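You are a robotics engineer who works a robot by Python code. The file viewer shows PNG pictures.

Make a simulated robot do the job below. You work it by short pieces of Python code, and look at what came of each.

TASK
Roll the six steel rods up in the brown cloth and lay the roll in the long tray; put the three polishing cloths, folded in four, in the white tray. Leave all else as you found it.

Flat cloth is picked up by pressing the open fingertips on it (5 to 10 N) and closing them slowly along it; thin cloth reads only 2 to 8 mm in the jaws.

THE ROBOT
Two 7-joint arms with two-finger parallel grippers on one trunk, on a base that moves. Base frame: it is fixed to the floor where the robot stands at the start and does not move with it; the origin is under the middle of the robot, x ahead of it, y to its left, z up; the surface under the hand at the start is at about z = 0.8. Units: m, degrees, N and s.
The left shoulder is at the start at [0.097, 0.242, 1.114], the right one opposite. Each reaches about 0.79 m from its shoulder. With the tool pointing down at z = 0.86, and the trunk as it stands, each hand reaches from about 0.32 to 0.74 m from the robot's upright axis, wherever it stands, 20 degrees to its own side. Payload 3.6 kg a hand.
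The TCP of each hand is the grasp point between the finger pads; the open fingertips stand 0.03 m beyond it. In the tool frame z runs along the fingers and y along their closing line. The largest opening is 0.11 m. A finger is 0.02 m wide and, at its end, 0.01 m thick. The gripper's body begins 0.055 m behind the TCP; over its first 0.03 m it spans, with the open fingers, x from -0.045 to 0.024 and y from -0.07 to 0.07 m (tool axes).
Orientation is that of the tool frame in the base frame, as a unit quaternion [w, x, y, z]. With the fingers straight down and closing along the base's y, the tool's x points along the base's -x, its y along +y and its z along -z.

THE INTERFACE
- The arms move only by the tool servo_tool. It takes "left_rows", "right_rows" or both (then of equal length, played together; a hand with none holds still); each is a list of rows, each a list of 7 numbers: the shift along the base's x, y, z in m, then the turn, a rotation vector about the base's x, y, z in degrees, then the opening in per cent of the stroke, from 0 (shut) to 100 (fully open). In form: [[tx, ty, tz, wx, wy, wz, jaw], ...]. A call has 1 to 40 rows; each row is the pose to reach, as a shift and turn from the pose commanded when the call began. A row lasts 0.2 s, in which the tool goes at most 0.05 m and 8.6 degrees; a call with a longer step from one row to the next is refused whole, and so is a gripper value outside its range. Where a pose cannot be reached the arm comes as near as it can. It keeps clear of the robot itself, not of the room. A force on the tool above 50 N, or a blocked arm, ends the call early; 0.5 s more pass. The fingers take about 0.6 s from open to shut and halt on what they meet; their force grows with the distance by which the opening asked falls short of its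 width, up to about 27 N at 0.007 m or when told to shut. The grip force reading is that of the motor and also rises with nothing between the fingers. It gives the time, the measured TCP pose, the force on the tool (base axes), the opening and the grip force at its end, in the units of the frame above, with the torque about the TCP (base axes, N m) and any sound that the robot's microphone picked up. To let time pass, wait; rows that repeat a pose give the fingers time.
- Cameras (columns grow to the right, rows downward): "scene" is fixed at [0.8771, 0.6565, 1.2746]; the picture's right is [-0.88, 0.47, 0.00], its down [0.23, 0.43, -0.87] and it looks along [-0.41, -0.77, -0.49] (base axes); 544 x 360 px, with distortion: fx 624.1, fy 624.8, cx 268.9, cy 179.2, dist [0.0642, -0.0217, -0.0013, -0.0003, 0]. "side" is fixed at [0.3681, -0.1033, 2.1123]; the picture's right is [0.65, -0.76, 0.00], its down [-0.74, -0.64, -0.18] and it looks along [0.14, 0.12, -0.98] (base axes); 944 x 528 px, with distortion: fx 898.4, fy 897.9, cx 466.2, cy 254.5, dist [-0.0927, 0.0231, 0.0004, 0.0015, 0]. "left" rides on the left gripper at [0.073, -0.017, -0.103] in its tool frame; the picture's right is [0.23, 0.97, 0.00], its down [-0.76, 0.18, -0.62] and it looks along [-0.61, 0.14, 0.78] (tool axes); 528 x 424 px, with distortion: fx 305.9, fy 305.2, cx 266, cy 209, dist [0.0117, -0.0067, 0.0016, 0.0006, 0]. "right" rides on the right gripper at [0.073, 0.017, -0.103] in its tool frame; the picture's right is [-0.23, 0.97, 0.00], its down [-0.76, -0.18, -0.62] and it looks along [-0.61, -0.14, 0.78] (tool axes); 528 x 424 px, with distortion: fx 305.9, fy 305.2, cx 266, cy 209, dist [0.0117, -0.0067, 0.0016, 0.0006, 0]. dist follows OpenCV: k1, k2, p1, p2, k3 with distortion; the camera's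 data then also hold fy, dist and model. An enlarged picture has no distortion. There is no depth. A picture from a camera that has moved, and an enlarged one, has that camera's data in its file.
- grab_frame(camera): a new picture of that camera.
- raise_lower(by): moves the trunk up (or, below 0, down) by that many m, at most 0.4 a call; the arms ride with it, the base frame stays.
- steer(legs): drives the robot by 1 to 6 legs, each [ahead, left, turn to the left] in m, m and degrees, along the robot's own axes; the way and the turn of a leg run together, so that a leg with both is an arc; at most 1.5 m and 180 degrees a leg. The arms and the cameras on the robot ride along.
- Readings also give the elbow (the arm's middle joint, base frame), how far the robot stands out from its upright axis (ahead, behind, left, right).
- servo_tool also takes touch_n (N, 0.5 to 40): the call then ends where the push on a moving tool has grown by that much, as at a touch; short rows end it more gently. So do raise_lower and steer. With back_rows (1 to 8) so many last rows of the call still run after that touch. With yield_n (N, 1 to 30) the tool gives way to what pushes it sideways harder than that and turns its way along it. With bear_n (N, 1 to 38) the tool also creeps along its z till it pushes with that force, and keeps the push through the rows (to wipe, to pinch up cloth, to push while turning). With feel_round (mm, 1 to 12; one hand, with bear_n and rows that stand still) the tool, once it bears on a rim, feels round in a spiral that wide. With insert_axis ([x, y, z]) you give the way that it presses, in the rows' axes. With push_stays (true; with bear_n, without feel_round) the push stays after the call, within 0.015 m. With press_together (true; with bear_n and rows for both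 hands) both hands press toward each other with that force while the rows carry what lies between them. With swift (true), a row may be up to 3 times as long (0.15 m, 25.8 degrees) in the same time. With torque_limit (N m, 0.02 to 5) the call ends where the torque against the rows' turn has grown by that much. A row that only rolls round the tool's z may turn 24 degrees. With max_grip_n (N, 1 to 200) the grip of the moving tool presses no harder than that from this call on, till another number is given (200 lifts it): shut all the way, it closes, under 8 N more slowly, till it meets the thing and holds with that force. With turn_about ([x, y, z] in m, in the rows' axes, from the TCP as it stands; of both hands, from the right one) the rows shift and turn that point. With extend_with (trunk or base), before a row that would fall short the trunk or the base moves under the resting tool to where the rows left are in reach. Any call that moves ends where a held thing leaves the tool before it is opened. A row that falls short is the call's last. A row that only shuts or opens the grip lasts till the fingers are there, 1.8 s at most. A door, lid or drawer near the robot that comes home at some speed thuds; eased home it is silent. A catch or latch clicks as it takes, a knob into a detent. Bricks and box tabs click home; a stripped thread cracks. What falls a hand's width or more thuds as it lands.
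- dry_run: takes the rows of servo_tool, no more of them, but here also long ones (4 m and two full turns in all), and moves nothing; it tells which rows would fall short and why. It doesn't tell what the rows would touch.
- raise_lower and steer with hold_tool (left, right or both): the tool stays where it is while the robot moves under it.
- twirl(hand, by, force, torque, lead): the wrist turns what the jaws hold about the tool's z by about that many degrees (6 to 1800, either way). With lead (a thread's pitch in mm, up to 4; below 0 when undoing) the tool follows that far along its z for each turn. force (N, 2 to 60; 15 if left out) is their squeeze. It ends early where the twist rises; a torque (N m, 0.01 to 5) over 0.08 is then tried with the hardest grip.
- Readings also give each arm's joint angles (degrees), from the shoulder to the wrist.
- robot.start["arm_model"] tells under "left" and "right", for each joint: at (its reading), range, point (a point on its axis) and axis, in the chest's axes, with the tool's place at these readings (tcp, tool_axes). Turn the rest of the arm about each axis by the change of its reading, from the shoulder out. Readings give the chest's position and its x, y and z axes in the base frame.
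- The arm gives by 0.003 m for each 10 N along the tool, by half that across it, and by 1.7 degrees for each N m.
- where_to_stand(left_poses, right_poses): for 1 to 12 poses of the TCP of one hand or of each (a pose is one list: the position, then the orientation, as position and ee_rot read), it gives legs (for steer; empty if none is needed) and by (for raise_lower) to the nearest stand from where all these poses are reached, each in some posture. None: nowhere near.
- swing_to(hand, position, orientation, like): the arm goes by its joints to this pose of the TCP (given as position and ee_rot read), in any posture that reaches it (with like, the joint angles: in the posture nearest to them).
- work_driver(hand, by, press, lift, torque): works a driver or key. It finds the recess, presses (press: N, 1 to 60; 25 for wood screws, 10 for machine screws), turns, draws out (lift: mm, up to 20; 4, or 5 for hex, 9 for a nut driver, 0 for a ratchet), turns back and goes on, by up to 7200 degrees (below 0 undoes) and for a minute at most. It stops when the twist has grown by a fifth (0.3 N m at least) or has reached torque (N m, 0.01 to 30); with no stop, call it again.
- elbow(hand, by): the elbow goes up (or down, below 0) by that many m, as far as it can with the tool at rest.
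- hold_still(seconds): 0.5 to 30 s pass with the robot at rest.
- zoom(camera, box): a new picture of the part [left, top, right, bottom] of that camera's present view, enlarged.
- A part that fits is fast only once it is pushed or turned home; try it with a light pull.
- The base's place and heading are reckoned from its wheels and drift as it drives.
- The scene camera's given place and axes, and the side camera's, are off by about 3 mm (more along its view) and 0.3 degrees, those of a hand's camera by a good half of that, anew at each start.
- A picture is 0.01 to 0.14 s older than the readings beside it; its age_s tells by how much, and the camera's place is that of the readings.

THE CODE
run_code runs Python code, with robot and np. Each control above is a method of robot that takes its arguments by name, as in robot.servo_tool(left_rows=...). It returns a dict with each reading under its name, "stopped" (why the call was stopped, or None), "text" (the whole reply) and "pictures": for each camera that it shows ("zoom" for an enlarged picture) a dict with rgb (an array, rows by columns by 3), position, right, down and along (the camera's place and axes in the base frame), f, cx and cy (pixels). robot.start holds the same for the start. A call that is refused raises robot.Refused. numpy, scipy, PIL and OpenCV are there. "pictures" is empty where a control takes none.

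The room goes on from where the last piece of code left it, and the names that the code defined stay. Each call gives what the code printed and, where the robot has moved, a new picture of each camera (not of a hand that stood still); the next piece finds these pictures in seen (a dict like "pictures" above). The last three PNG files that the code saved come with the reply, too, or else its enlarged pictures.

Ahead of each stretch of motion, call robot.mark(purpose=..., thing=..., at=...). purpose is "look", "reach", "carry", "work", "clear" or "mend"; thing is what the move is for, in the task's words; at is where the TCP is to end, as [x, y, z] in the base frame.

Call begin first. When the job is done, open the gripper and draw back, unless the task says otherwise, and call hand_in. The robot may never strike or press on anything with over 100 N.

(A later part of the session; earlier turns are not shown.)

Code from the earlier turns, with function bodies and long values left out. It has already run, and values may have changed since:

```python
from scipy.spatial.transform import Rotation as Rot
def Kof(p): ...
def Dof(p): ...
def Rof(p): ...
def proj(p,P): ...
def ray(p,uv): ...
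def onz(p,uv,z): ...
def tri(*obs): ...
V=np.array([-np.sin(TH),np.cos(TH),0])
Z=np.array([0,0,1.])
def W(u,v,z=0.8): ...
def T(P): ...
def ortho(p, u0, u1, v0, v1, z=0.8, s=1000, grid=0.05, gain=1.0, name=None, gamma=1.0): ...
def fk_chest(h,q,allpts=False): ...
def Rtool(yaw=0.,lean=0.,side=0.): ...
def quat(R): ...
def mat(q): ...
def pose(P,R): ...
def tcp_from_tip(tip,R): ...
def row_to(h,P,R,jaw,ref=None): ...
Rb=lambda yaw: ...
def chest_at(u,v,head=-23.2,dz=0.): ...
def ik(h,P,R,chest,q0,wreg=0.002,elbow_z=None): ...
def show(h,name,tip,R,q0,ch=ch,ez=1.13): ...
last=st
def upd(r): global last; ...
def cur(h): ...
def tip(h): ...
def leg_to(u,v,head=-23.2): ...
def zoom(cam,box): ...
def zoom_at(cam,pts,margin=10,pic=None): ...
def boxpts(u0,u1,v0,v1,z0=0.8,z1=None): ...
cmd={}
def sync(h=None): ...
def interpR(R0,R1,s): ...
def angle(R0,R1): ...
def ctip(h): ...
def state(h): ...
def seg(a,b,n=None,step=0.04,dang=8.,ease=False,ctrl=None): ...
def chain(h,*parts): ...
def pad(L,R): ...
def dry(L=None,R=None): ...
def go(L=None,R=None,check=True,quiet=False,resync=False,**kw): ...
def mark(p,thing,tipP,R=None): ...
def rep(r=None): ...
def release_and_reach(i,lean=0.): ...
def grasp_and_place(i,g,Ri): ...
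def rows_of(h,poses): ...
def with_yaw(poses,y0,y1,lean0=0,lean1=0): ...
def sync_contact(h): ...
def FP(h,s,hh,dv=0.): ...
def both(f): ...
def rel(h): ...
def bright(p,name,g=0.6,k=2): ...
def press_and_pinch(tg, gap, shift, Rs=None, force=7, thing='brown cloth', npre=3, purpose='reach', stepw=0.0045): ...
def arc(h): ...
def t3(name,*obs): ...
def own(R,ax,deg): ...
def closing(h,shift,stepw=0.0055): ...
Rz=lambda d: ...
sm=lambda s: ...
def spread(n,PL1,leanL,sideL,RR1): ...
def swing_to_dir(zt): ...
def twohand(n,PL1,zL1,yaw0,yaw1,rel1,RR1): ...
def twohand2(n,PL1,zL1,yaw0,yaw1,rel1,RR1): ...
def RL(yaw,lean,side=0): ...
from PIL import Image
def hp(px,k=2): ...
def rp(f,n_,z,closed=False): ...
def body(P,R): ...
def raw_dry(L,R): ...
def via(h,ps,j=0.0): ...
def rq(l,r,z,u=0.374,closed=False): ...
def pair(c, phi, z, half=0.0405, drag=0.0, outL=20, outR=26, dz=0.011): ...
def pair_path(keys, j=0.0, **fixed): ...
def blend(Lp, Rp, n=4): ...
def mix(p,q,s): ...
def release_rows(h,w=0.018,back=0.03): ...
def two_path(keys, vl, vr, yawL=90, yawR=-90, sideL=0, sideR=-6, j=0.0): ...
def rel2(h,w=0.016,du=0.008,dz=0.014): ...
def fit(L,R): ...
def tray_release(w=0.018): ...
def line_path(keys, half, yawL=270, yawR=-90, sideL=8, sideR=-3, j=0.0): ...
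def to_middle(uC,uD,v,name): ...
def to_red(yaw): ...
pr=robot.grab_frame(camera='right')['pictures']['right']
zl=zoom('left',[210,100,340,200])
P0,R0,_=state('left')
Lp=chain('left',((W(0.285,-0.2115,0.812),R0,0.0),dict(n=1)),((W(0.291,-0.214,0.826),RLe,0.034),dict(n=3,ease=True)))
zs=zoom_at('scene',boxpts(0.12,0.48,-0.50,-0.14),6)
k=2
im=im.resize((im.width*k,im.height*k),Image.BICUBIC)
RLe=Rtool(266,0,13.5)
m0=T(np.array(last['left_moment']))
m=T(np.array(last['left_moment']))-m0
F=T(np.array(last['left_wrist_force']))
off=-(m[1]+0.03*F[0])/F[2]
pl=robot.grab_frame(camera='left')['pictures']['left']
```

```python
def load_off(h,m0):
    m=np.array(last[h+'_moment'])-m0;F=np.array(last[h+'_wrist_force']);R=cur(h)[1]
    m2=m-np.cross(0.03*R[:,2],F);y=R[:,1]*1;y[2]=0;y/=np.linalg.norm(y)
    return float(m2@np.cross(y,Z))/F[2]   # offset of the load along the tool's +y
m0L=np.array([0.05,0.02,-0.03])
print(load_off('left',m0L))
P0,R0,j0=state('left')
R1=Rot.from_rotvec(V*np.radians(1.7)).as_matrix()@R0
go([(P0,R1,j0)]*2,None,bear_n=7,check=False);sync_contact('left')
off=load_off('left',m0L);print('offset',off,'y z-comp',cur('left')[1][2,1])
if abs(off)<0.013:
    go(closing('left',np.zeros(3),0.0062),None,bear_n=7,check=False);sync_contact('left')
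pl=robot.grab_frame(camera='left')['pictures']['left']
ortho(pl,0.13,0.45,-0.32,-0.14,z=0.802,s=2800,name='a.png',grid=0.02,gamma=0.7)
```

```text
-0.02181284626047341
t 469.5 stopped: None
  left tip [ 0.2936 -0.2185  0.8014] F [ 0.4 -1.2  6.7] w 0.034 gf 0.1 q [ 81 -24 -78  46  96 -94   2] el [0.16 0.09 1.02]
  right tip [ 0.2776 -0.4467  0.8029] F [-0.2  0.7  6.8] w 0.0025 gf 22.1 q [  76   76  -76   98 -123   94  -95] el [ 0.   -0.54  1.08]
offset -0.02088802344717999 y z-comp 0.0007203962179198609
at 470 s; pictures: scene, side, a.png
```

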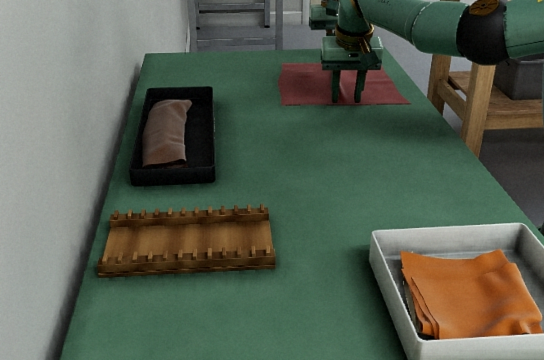

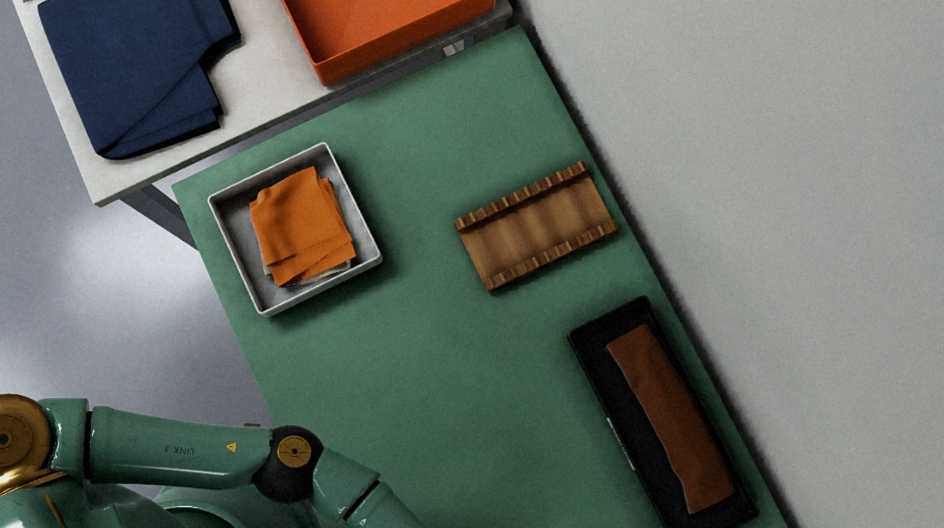

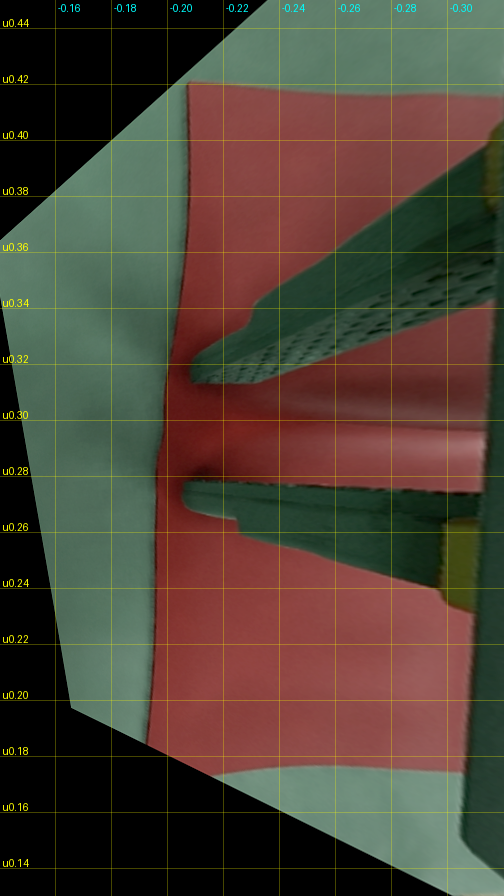

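```python
P0,R0,j0=state('left')
print('cmd y z',R0[2,1])
Rm=cur('left')[1]
R1=Rot.from_rotvec(V*np.radians(1.3)).as_matrix()@R0
go([(P0,R1,j0)]*2,None,bear_n=7,check=False);sync_contact('left')
off=load_off('left',m0L);print('offset',off,'y z-comp',cur('left')[1][2,1])
if abs(off)<0.0145:
    go(closing('left',np.zeros(3),0.0062),None,bear_n=7,check=False);sync_contact('left')
pl=robot.grab_frame(camera='left')['pictures']['left']
ortho(pl,0.13,0.45,-0.32,-0.14,z=0.802,s=2800,name='a.png',grid=0.02,gamma=0.7)
```

```text
cmd y z -0.013316820592072353
t 469.9 stopped: None
  left tip [ 0.2936 -0.2185  0.8014] F [ 0.6 -1.2  7. ] w 0.034 gf 0.1 q [ 81 -24 -78  46  96 -94   2] el [0.16 0.09 1.02]
  right tip [ 0.2777 -0.4467  0.8029] F [-0.4  0.1  6.8] w 0.0025 gf 21.8 q [  76   76  -76   98 -123   94  -95] el [ 0.   -0.54  1.08]
offset -0.023909353684355726 y z-comp 0.0007203962179198609
at 470 s; pictures: scene, side, a.png
```

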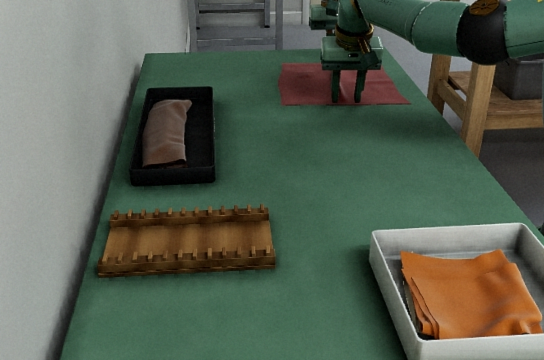

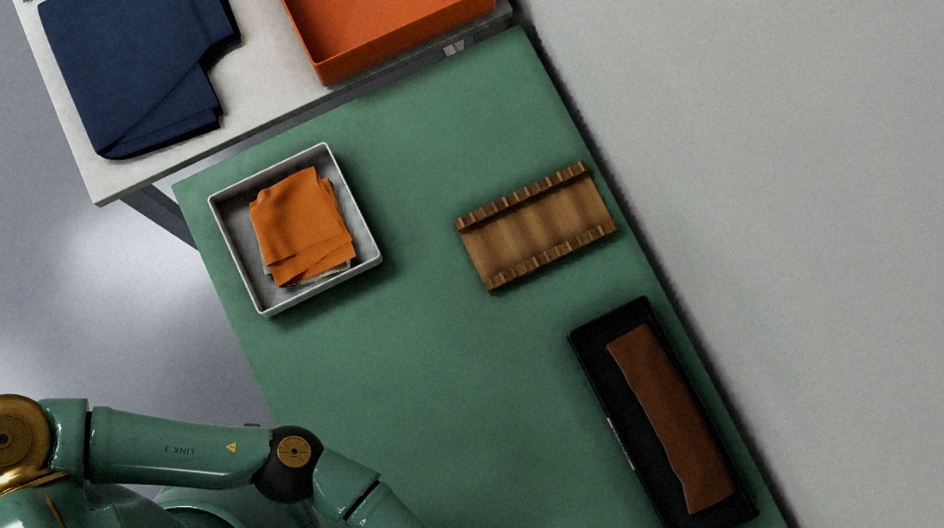

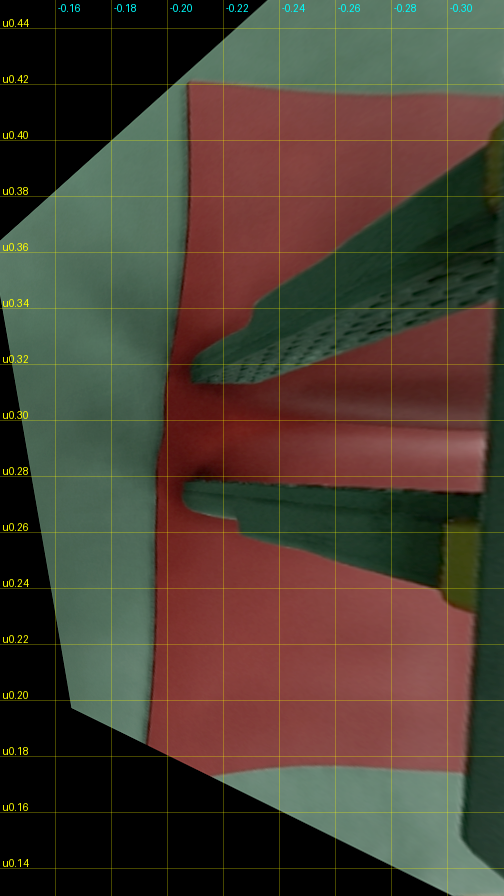

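```python
Pm,Rm=cur('left')
print(np.degrees(Rot.from_matrix(cmd['left'][1]@Rm.T).as_rotvec()),T(np.degrees(Rot.from_matrix(cmd['left'][1]@Rm.T).as_rotvec())))
print(robot.dry_run(left_rows=[[0,0,0,*(V*1.5),31]])['text'][:400])
print(last['left_joint angles'],[j['range'] for j in robot.start['arm_model']['left']['joints']] if 'joints' in robot.start['arm_model']['left'] else robot.start['arm_model']['left'].keys())
print(last['text'][:300])
```

```text
[ 1.0463  1.8252 -0.1548] [ 0.2427  2.0898 -0.1548]
every row is in reach
[80.9, -23.9, -77.5, 46.4, 95.7, -94.3, 1.7] dict_keys(['at', 'range', 'point', 'axis', 'slides', 'tcp', 'tool_axes'])
t: 469.9
left_position: [0.187, -0.3101, 0.8305]
left_ee_rot: [0.063, 0.846, 0.519, -0.102]
left_wrist_force: [0.1, -1.3, 7.0]
left_moment: [0.1, 0.16, -0.01]
left_grip_width: 0.034
left_finger_force: 0.1
left_joint angles: [80.9, -23.9, -77.5, 46.4, 95.7, -94.3, 1.7]
left_elbow: [0.1869, 0.018, 1.0
at 470 s; pictures: scene, side
```

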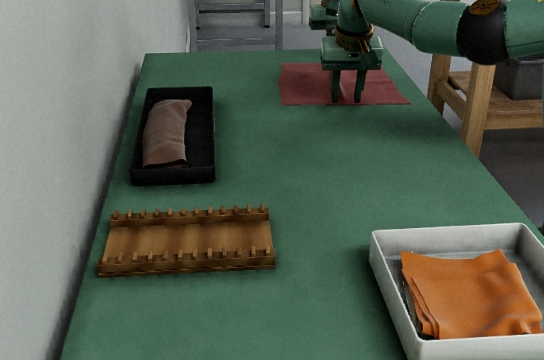

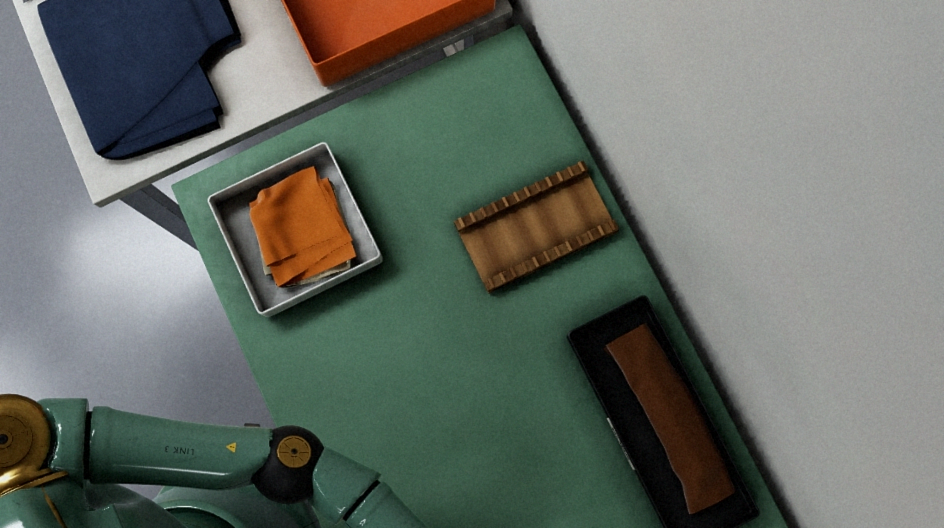

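```python
r=robot.grab_frame(camera='left');pl2=r['pictures']['left'];print(r['text'][:600])
for p in (pl,pl2): print(T(np.array(p['position'])),T(np.array(p['along'])),T(np.array(p['right'])))
ortho(pl2,0.13,0.45,-0.32,-0.14,z=0.802,s=2800,name='a.png',grid=0.02,gamma=0.7)
print(robot.start['arm_model']['left']['range'])
```

```text
taken
[ 0.284  -0.1147  0.9133] [ 0.0892 -0.7844 -0.6139] [ 0.9865  0.1546 -0.054 ]
[ 0.284  -0.1147  0.9133] [ 0.0892 -0.7844 -0.6139] [ 0.9865  0.1546 -0.054 ]
[[-66.0, 170.0], [-23.0, 147.0], [-147.0, 147.0], [2.0, 144.0], [-164.0, 164.0], [-164.0, 164.0], [-172.0, 172.0]]
at 470 s; pictures: a.png
```

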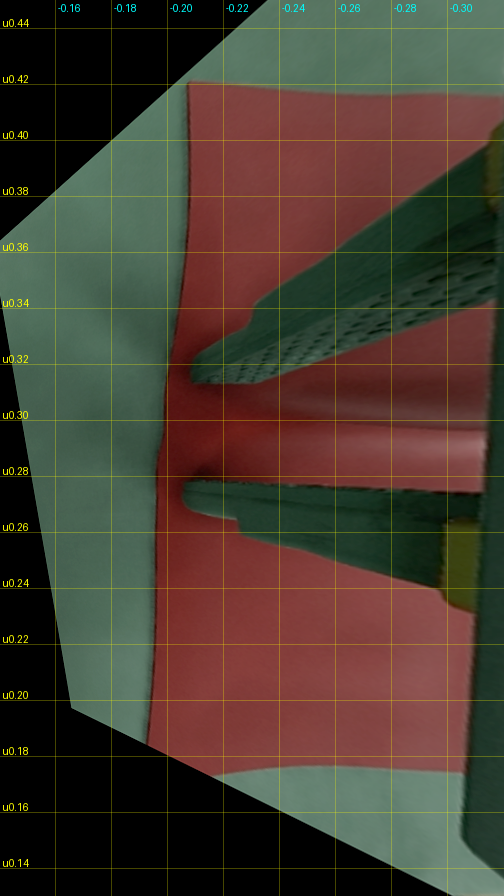

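```python
def turn_small(h,rv,n=3):
    sync_contact(h);Pm,Rm=cur(h);cmd[h][1]=Rm
    P0,R0,j0=state(h);R1=Rot.from_rotvec(np.radians(rv)).as_matrix()@R0
    r=go(*((seg((P0,R0,j0),(P0,R1,j0),n=n),None) if h=='left' else (None,seg((P0,R0,j0),(P0,R1,j0),n=n))),bear_n=7,check=False)
    sync_contact(h);cmd[h][1]=cur(h)[1]
    print('offset',load_off(h,m0L),'y z-comp',cur(h)[1][2,1])
yax=cur('left')[1][:,1].copy();yax[2]=0
turn_small('left',-yax*3.0+V*0.5)
```

```text
t 470.3 stopped: None
  left tip [ 0.2936 -0.2185  0.8014] F [ 0.7 -1.2  6.9] w 0.034 gf 0.0 q [ 81 -24 -78  46  96 -94   2] el [0.16 0.09 1.02]
  right tip [ 0.2777 -0.4467  0.8029] F [-0.5  0.1  6.8] w 0.0025 gf 21.9 q [  76   76  -76   98 -123   94  -95] el [ 0.   -0.54  1.08]
offset -0.02872051445097703 y z-comp 0.0007203962179198609
at 470 s; pictures: scene, side
```

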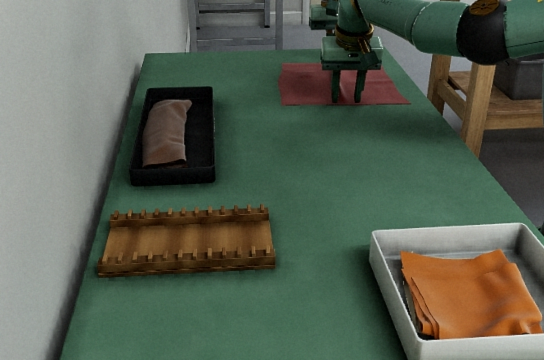

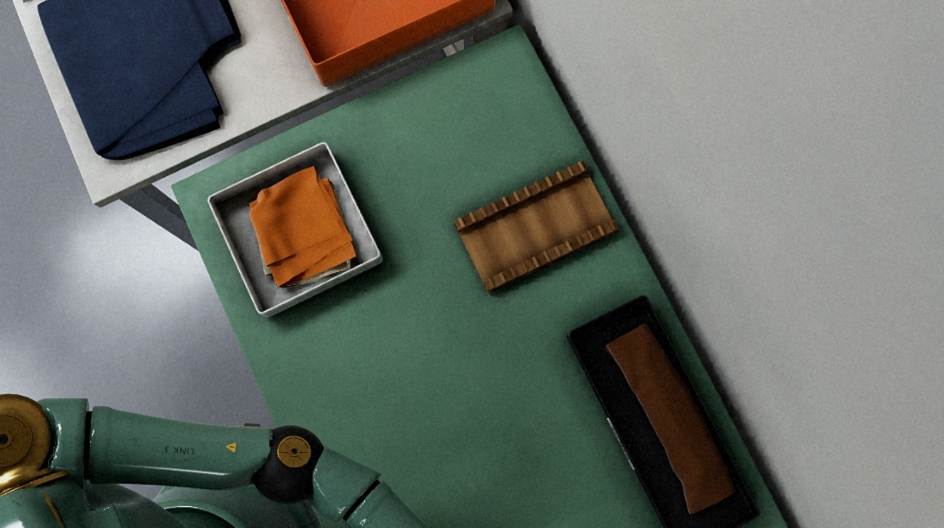

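```python
print(last['text'][-900:]); print(last['stopped'])
P0,R0,j0=state('left');R1=Rot.from_rotvec(np.radians(-yax*3.0+V*0.5)).as_matrix()@R0
print(rows_of('left',seg((P0,R0,j0),(P0,R1,j0),n=3)))
print(dry(seg((P0,R0,j0),(P0,R1,j0),n=3),None))
```

```text
r_force: 0.0
left_joint angles: [80.9, -23.9, -77.5, 46.4, 95.7, -94.3, 1.7]
left_elbow: [0.187, 0.0188, 1.0231]
left hand out of reach, approached as far as the arm can: row 1 (row 1: joint 2 at its end (1 is at the shoulder); short by 0.001 m and 1.0 degrees)
right_position: [0.0787, -0.5213, 0.8329]
right_ee_rot: [-0.014, 0.843, 0.538, 0.02]
right_wrist_force: [-0.4, 0.3, 6.8]
right_moment: [-0.02, 0.08, -0.01]
right_grip_width: 0.0025
right_finger_force: 21.9
right_joint angles: [76.2, 75.8, -75.9, 97.7, -123.3, 94.1, -95.2]
right_elbow: [-0.207, -0.4948, 1.0779]
left joints allow a turn about the tool's z of: [170.0, -170.0]
trunk travel left (down, up): [-0.234, 0.529]
robot x, y, heading: [-0.1719, 0.0782, -23.2]
stands out: [0.54, 0.3, 0.31, 0.6]
chest position: [-0.1028, 0.0455, 1.1213]
chest axes: [[0.8988, -0.3836, -0.2122], [0.3925, 0.9198, -0.0003], [0.1953, -0.083, 0.9772]]
None
[[0.00030760803553334104, 0.00041903838879381317, -0.00013061834187755306, -0.8258333347439957, 0.6062283947535548, 8.010051194799473e-16, 30.909090909090914], [0.0006137849437783671, 0.0008361272274984843, -0.0002705098267073991, -1.6516666694879945, 1.2124567895071108, -2.6717383710590374e-16, 30.909090909090914], [0.0009184328425504151, 0.0012511331763174205, -0.0004196297323575404, -2.4775000042319912, 1.8186851842606657, 2.4300653277357023e-15, 30.909090909090914]]
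every row is in reach
at 470 s; pictures: scene, side
```

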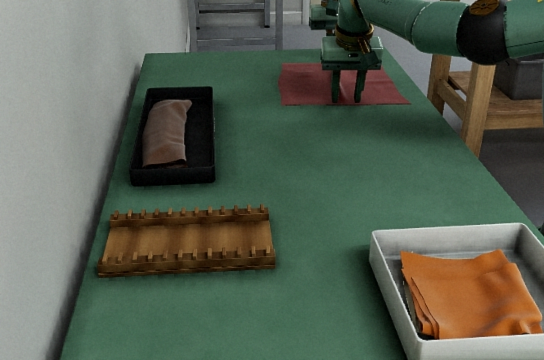

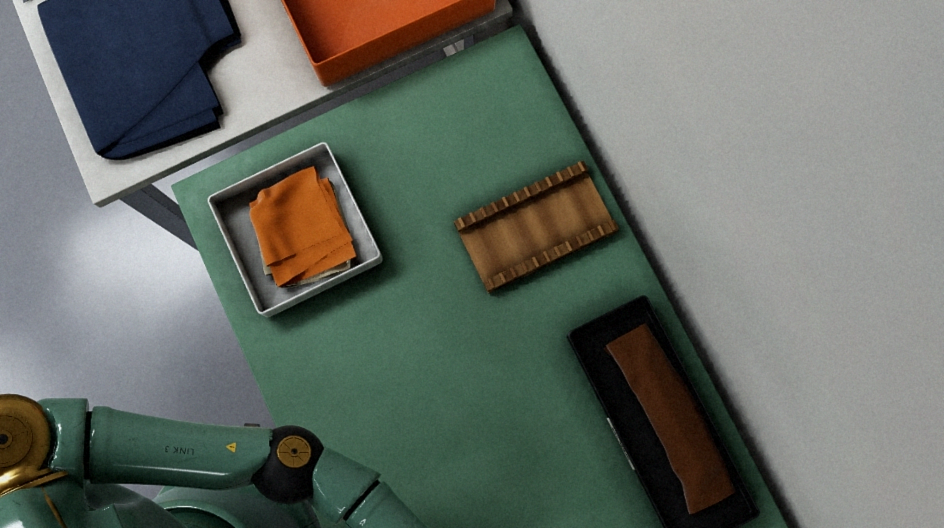

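```python
P0,R0,j0=state('left');R1=Rot.from_rotvec(np.radians(-yax*4.0+V*0.8)).as_matrix()@R0
r=go(seg((P0,R0,j0),(P0+Z*0.0006,R1,j0),n=2),None,max_grip_n=200)
print([l for l in r['text'].split('\n') if 'reach' in l])
print('offset',load_off('left',m0L),'y z-comp',cur('left')[1][2,1],'cmd',cmd['left'][1][2,1],last['left_joint angles'])
```

```text
t 471.0 stopped: None
  left tip [ 0.2937 -0.2182  0.8021] F [ 0.  -0.8  5.6] w 0.034 gf 0.6 q [ 81 -21 -79  50  98 -90   0] el [0.17 0.11 1.02]
  right tip [ 0.2777 -0.4467  0.8029] F [-0.5 -0.1  6.8] w 0.0025 gf 21.8 q [  76   76  -76   98 -123   94  -95] el [ 0.   -0.54  1.08]
[]
offset 0.028057488507850194 y z-comp -0.01394439248363237 cmd -0.013202324659564921 [81.3, -20.6, -79.4, 50.2, 98.3, -89.6, 0.5]
at 471 s; pictures: scene, left, side
```

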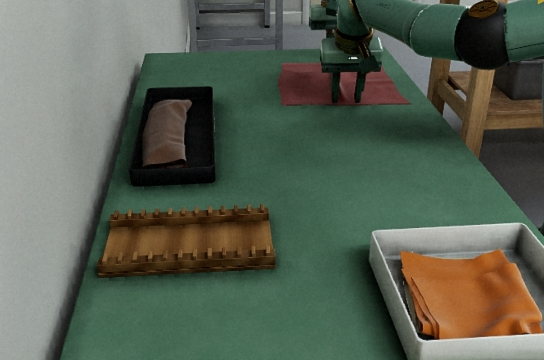

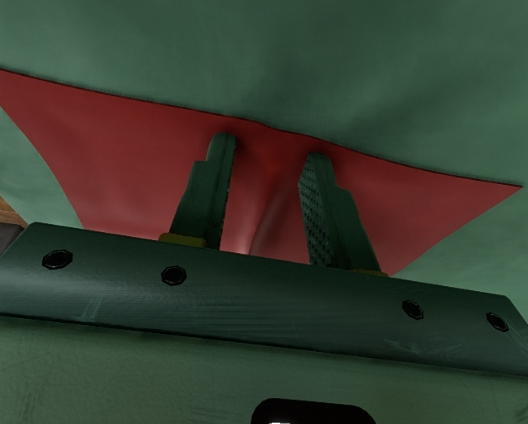

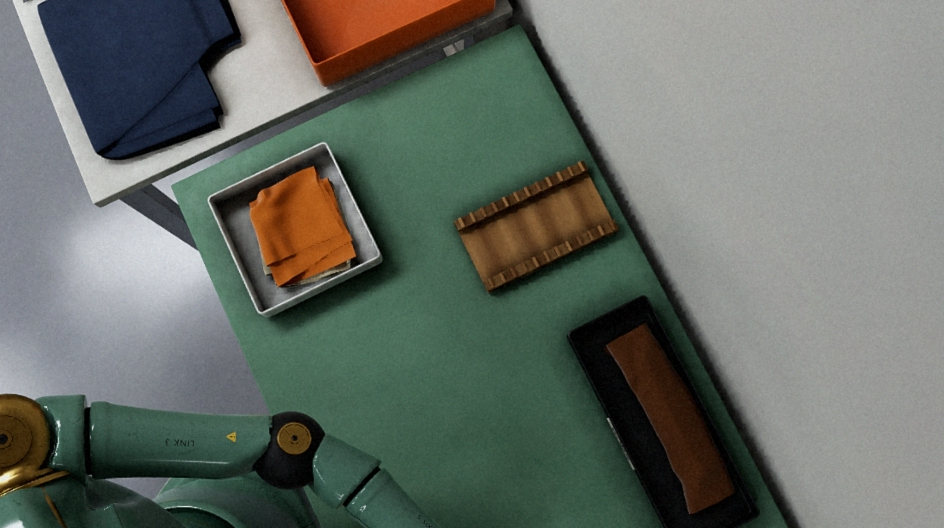

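```python
P0,R0,j0=state('left');R1=Rot.from_rotvec(np.radians(-V*0.42)).as_matrix()@R0
r=go([(P0,R1,j0)]*2,None,bear_n=8,check=False);sync_contact('left')
off=load_off('left',m0L);print('offset',off,'y z-comp',cur('left')[1][2,1],[l for l in r['text'].split('\n') if 'reach' in l])
if abs(off)<0.018:
    r=go(closing('left',np.zeros(3),0.0062),None,bear_n=8,check=False);sync_contact('left')
    print([l for l in r['text'].split('\n') if 'reach' in l])
pl=robot.grab_frame(camera='left')['pictures']['left']
ortho(pl,0.13,0.45,-0.32,-0.14,z=0.802,s=2800,name='a.png',grid=0.02,gamma=0.7)
```

```text
t 471.6 stopped: None
  left tip [ 0.2938 -0.2184  0.802 ] F [-0.1  0.7  7.3] w 0.034 gf 0.0 q [ 81 -20 -79  50  98 -89   0] el [0.17 0.11 1.02]
  right tip [ 0.2777 -0.4467  0.8029] F [-0.2 -0.2  6.5] w 0.0025 gf 22.0 q [  76   76  -76   98 -123   94  -95] el [ 0.   -0.54  1.08]
offset 0.013669628272432165 y z-comp -0.010828954466444274 []
t 474.0 stopped: None
  left tip [ 0.2941 -0.2188  0.8018] F [ 0.8 -0.4  9.5] w 0.0022 gf 27.0 q [ 81 -21 -79  50  98 -89   0] el [0.17 0.11 1.02]
  right tip [ 0.2777 -0.4467  0.8029] F [-0.2  0.   6. ] w 0.0025 gf 22.0 q [  76   76  -76   98 -123   94  -95] el [ 0.   -0.54  1.08]
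[]
at 474 s; pictures: scene, left, side, a.png
```

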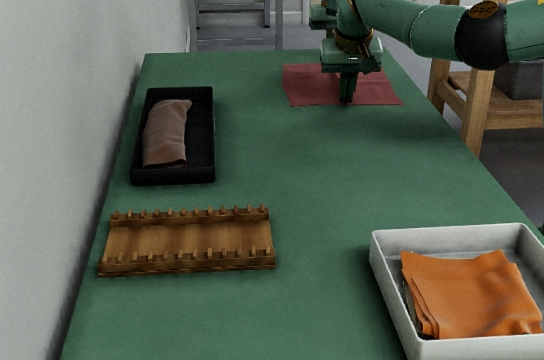

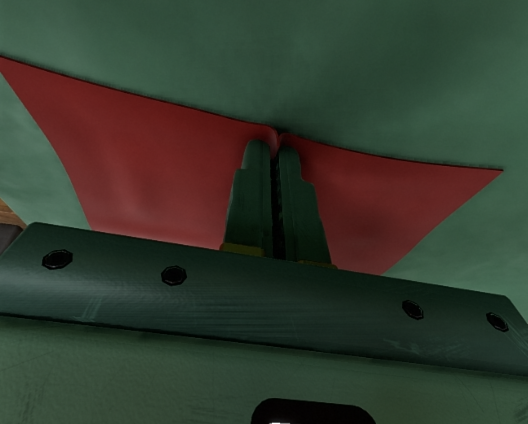

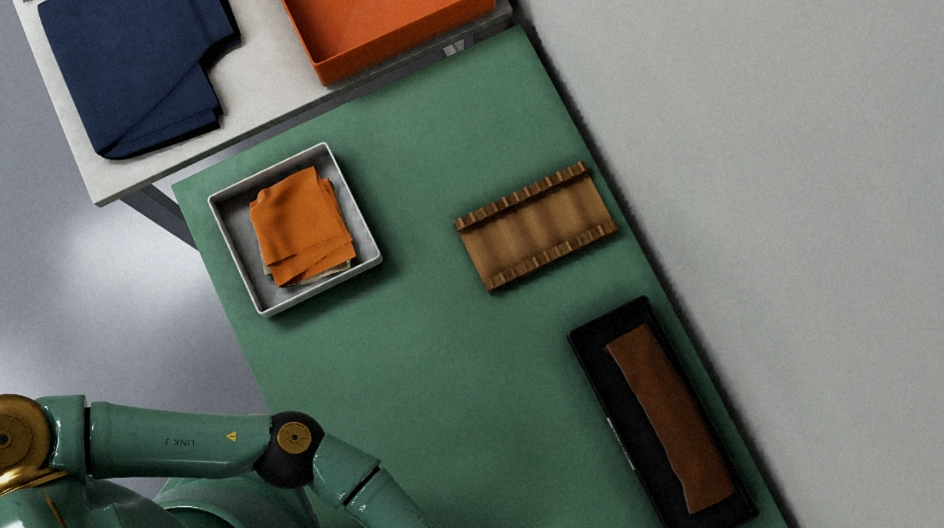

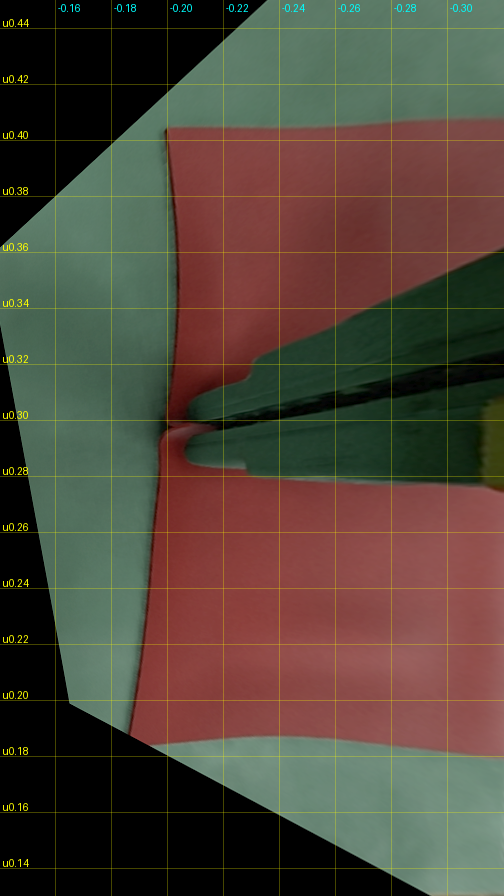

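```python
tl,tr=T(tip('left')),T(tip('right'))
uc,vc=(tl[:2]+tr[:2])/2;dd=tl-tr;psi=-np.degrees(np.arctan2(dd[0],dd[1]));half=np.hypot(dd[0],dd[1])/2;print(uc,vc,psi,half)
LP=dict(yawR=-89,sideL=17.5,sideR=-3)
Lp,Rp=fit(*line_path([(uc,vc,psi,0.802,0,0),(uc,vc,psi,0.813,0,2),(uc-0.003,vc+0.004,psi,0.925,0,4),(0.22,-0.19,-1.5,0.958,5,5),(0.17,-0.067,0,0.955,10,4)],half,**LP))
print(len(Lp),dry(Lp,Rp)[:300])
mark('work','red polishing cloth: lift by its middle line, first fold',Lp[-1][0],Lp[-1][1])
go(Lp,Rp,max_grip_n=22)
assert last['left_grip_width']>0.0015 and last['right_grip_width']>0.0015
mark('carry','red polishing cloth, halved: to the free place by the white tray',W(0.17,0.245,0.955),Lp[-1][1])
r=upd(robot.steer(legs=[leg_to(-0.186,0.198,-23.2)]));sync();rep(r)
x,y,hd=last['robot x, y, heading'];print(T(np.array([x,y,0])),hd)
zs=zoom_at('scene',[W(u,v,z) for u in (0.12,0.25) for v in (0.0,0.27) for z in (0.8,1.0)],6)
im=Image.fromarray(zs['rgb']);k=2;im=im.resize((im.width*k,im.height*k),Image.BICUBIC);im.save('a.png')
```

```text
0.28587936516764645 -0.3327604651006871 -4.117321484738474 0.11421260291666385
15 every row is in reach
t 478.0 stopped: None
  left tip [0.1704 0.0483 0.954 ] F [ 0.4 -0.4  0. ] w 0.0022 gf 27.0 q [  94   33  -72  125  135 -106   37] el [0.18 0.39 1.09]
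  right tip [ 0.1699 -0.1812  0.9532] F [ 0.9  0.  -0.8] w 0.0025 gf 21.5 q [  91   49  -66  130 -124  134  -57] el [ 0.13 -0.46  1.08]
t 479.8 stopped: None
  left tip [0.1734 0.2424 0.9545] F [-0.  -0.4  0.1] w 0.0022 gf 26.8 q [  94   33  -72  125  135 -106   37] el [0.18 0.59 1.09]
  right tip [0.1722 0.0125 0.953 ] F [ 1.  -0.  -0.8] w 0.0025 gf 21.9 q [  91   49  -66  130 -124  134  -57] el [ 0.13 -0.26  1.08]
[-0.1846  0.1952  0.    ] -23.4
at 480 s; pictures: scene, right, left, side, a.png
```

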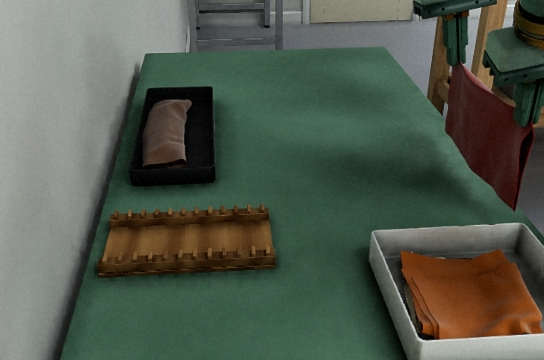

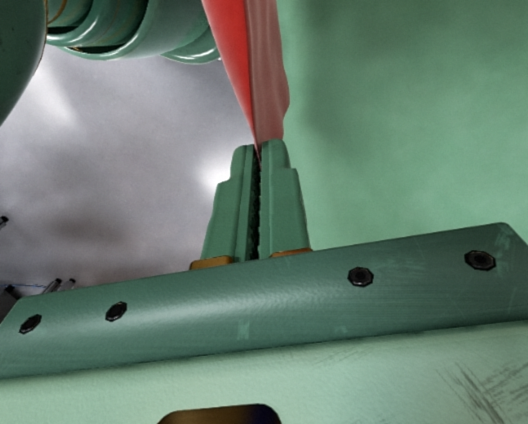

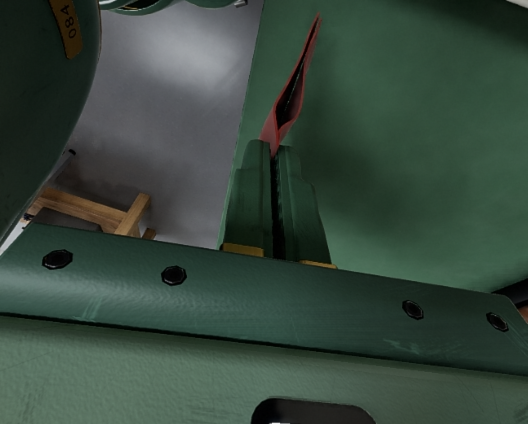

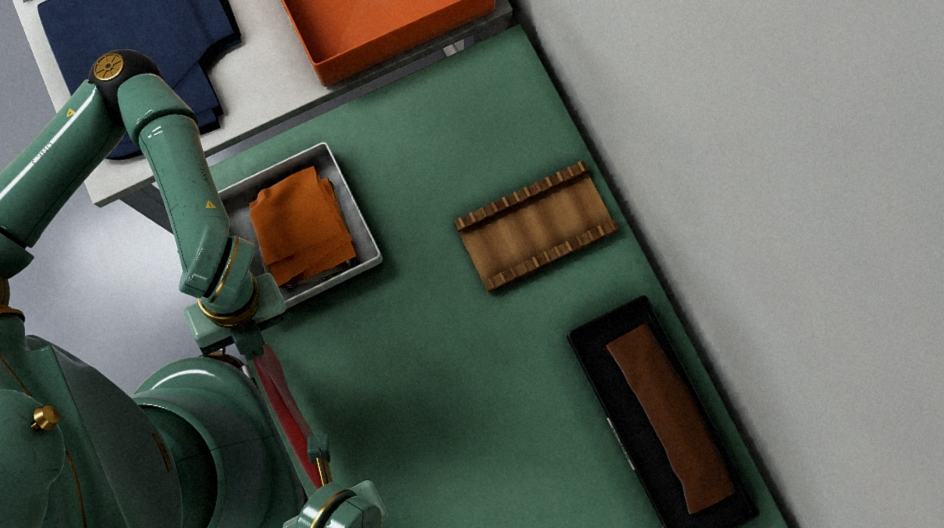

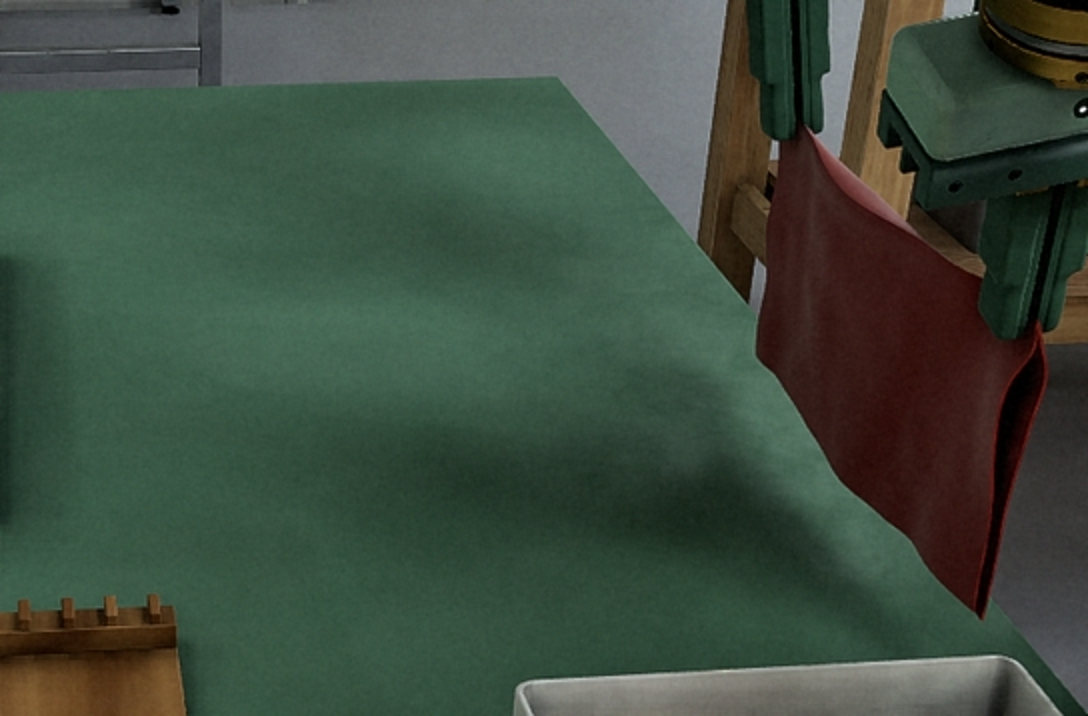

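```python
tl,tr=T(ctip('left')),T(ctip('right'))
u0,v0=(tl[:2]+tr[:2])/2;dd=tl-tr;psi0=-np.degrees(np.arctan2(dd[0],dd[1]))
vv=0.130
Lp,Rp=fit(*line_path([(u0,v0,psi0,0.955,10,0),(0.185,vv,0,0.928,16,2),(0.225,vv,0,0.895,23,2),(0.277,vv,0,0.851,32,3),(0.325,vv,0,0.8142,36,4)],half,yawR=-89.5,sideL=15,sideR=-3))
print(len(Lp),dry(Lp,Rp)[:300])
mark('work','red polishing cloth: lay it down halved',Lp[-1][0],Lp[-1][1])
go(Lp,Rp,max_grip_n=22)
zb=zoom_at('side',boxpts(0.15,0.39,-0.03,0.29),10)
ortho(zb,0.15,0.39,-0.03,0.29,z=0.803,s=2800,name='b.png',grid=0.02,gamma=0.7)
zs=zoom_at('scene',boxpts(0.15,0.39,-0.03,0.29),10)
Image.fromarray(zs['rgb']).resize((1088,720),Image.BICUBIC).save('c.png')
```

```text
11 every row is in reach
t 483.7 stopped: None
  left tip [0.3246 0.2446 0.8143] F [ 0.3 -0.4  0.1] w 0.0022 gf 27.1 q [  84    9  -79   49  151 -127    0] el [0.21 0.46 1.03]
  right tip [0.3253 0.0167 0.8142] F [ 2.6  0.2 -1. ] w 0.0025 gf 21.3 q [  91   21  -94   55 -120  134 -104] el [ 0.21 -0.13  1.06]
at 484 s; pictures: scene, right, left, side, b.png, c.png
```

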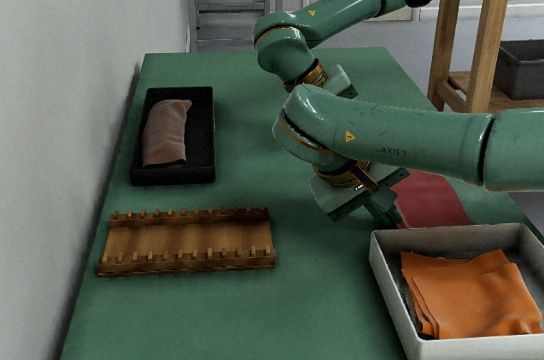

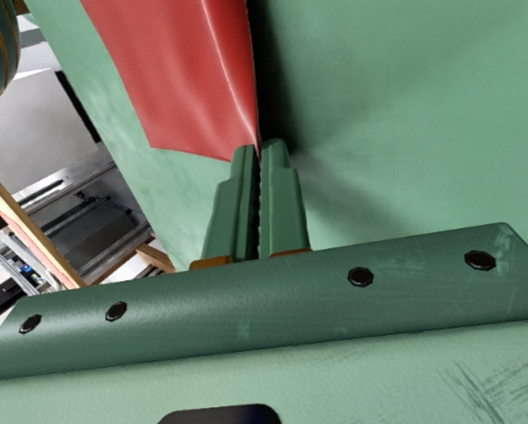

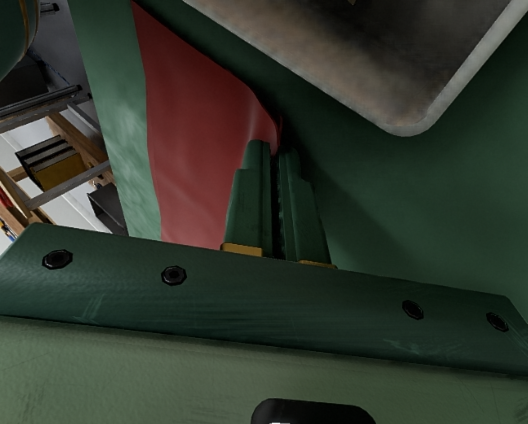

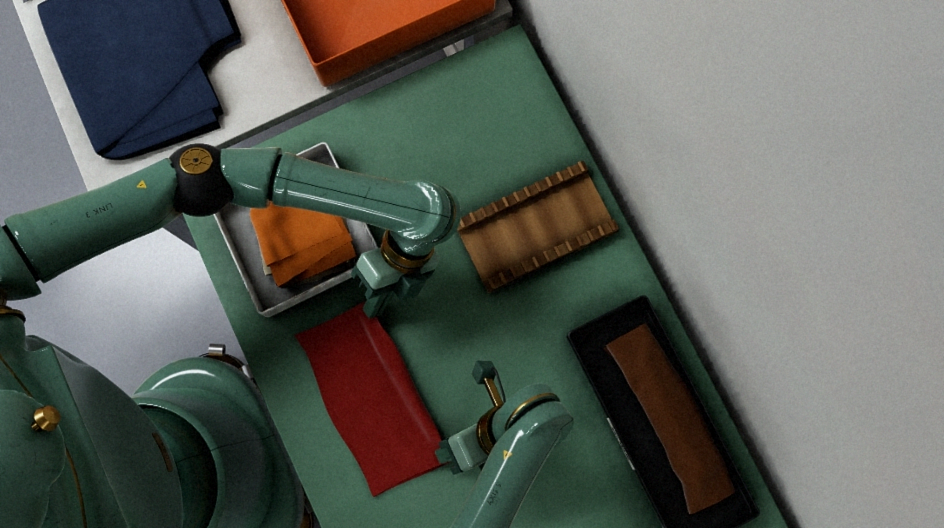

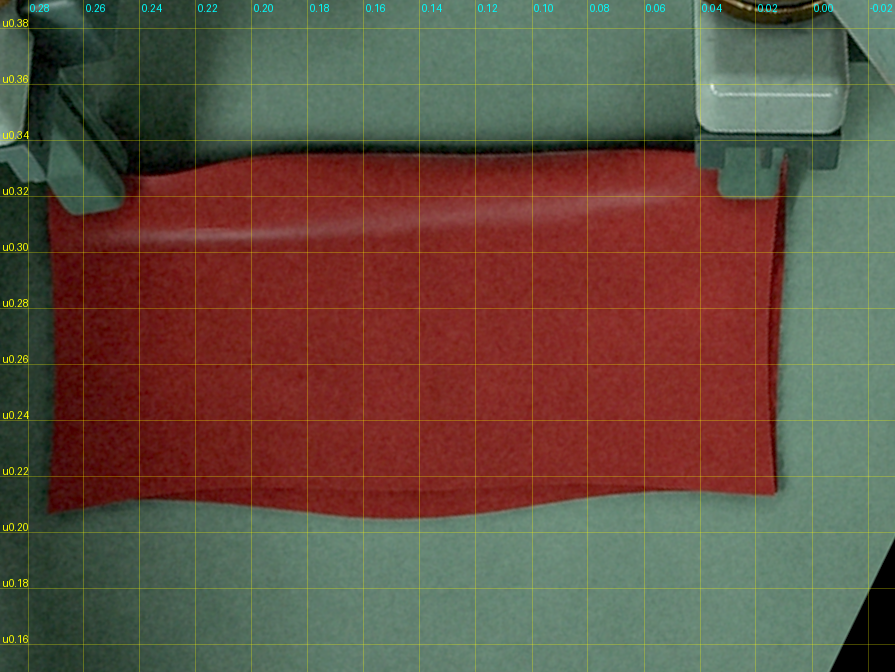

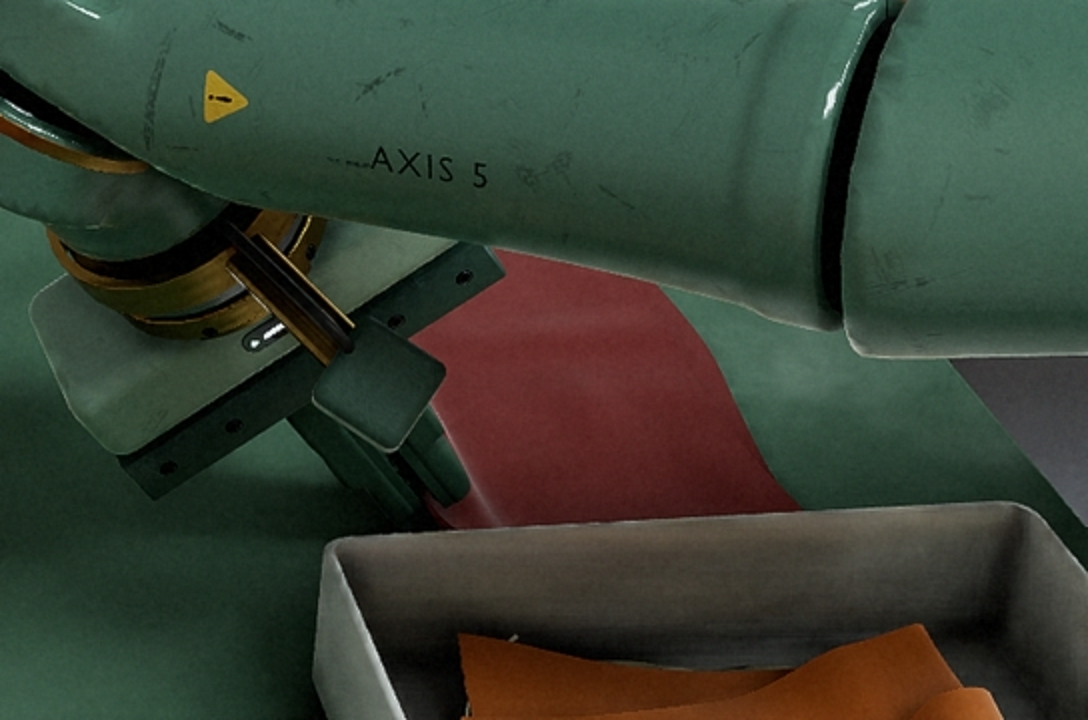

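```python
to_middle(0.321,0.213,0.133,'red polishing cloth')
```

```text
t 488.3 stopped: None
  left tip [0.3208 0.134  0.8446] F [ 0.6 -0.2  0.1] w 0.0404 gf 0.1 q [  82  -11  -63   51  124 -140  -68] el [0.2  0.35 1.02]
  right tip [0.2136 0.1342 0.845 ] F [-1.1 -0.5 -0.5] w 0.0385 gf 0.1 q [  90   25  -94  132 -164  120   66] el [ 0.2  -0.15  1.05]
at 488 s; pictures: scene, right, left, side, b.png, a.png, c.png
```

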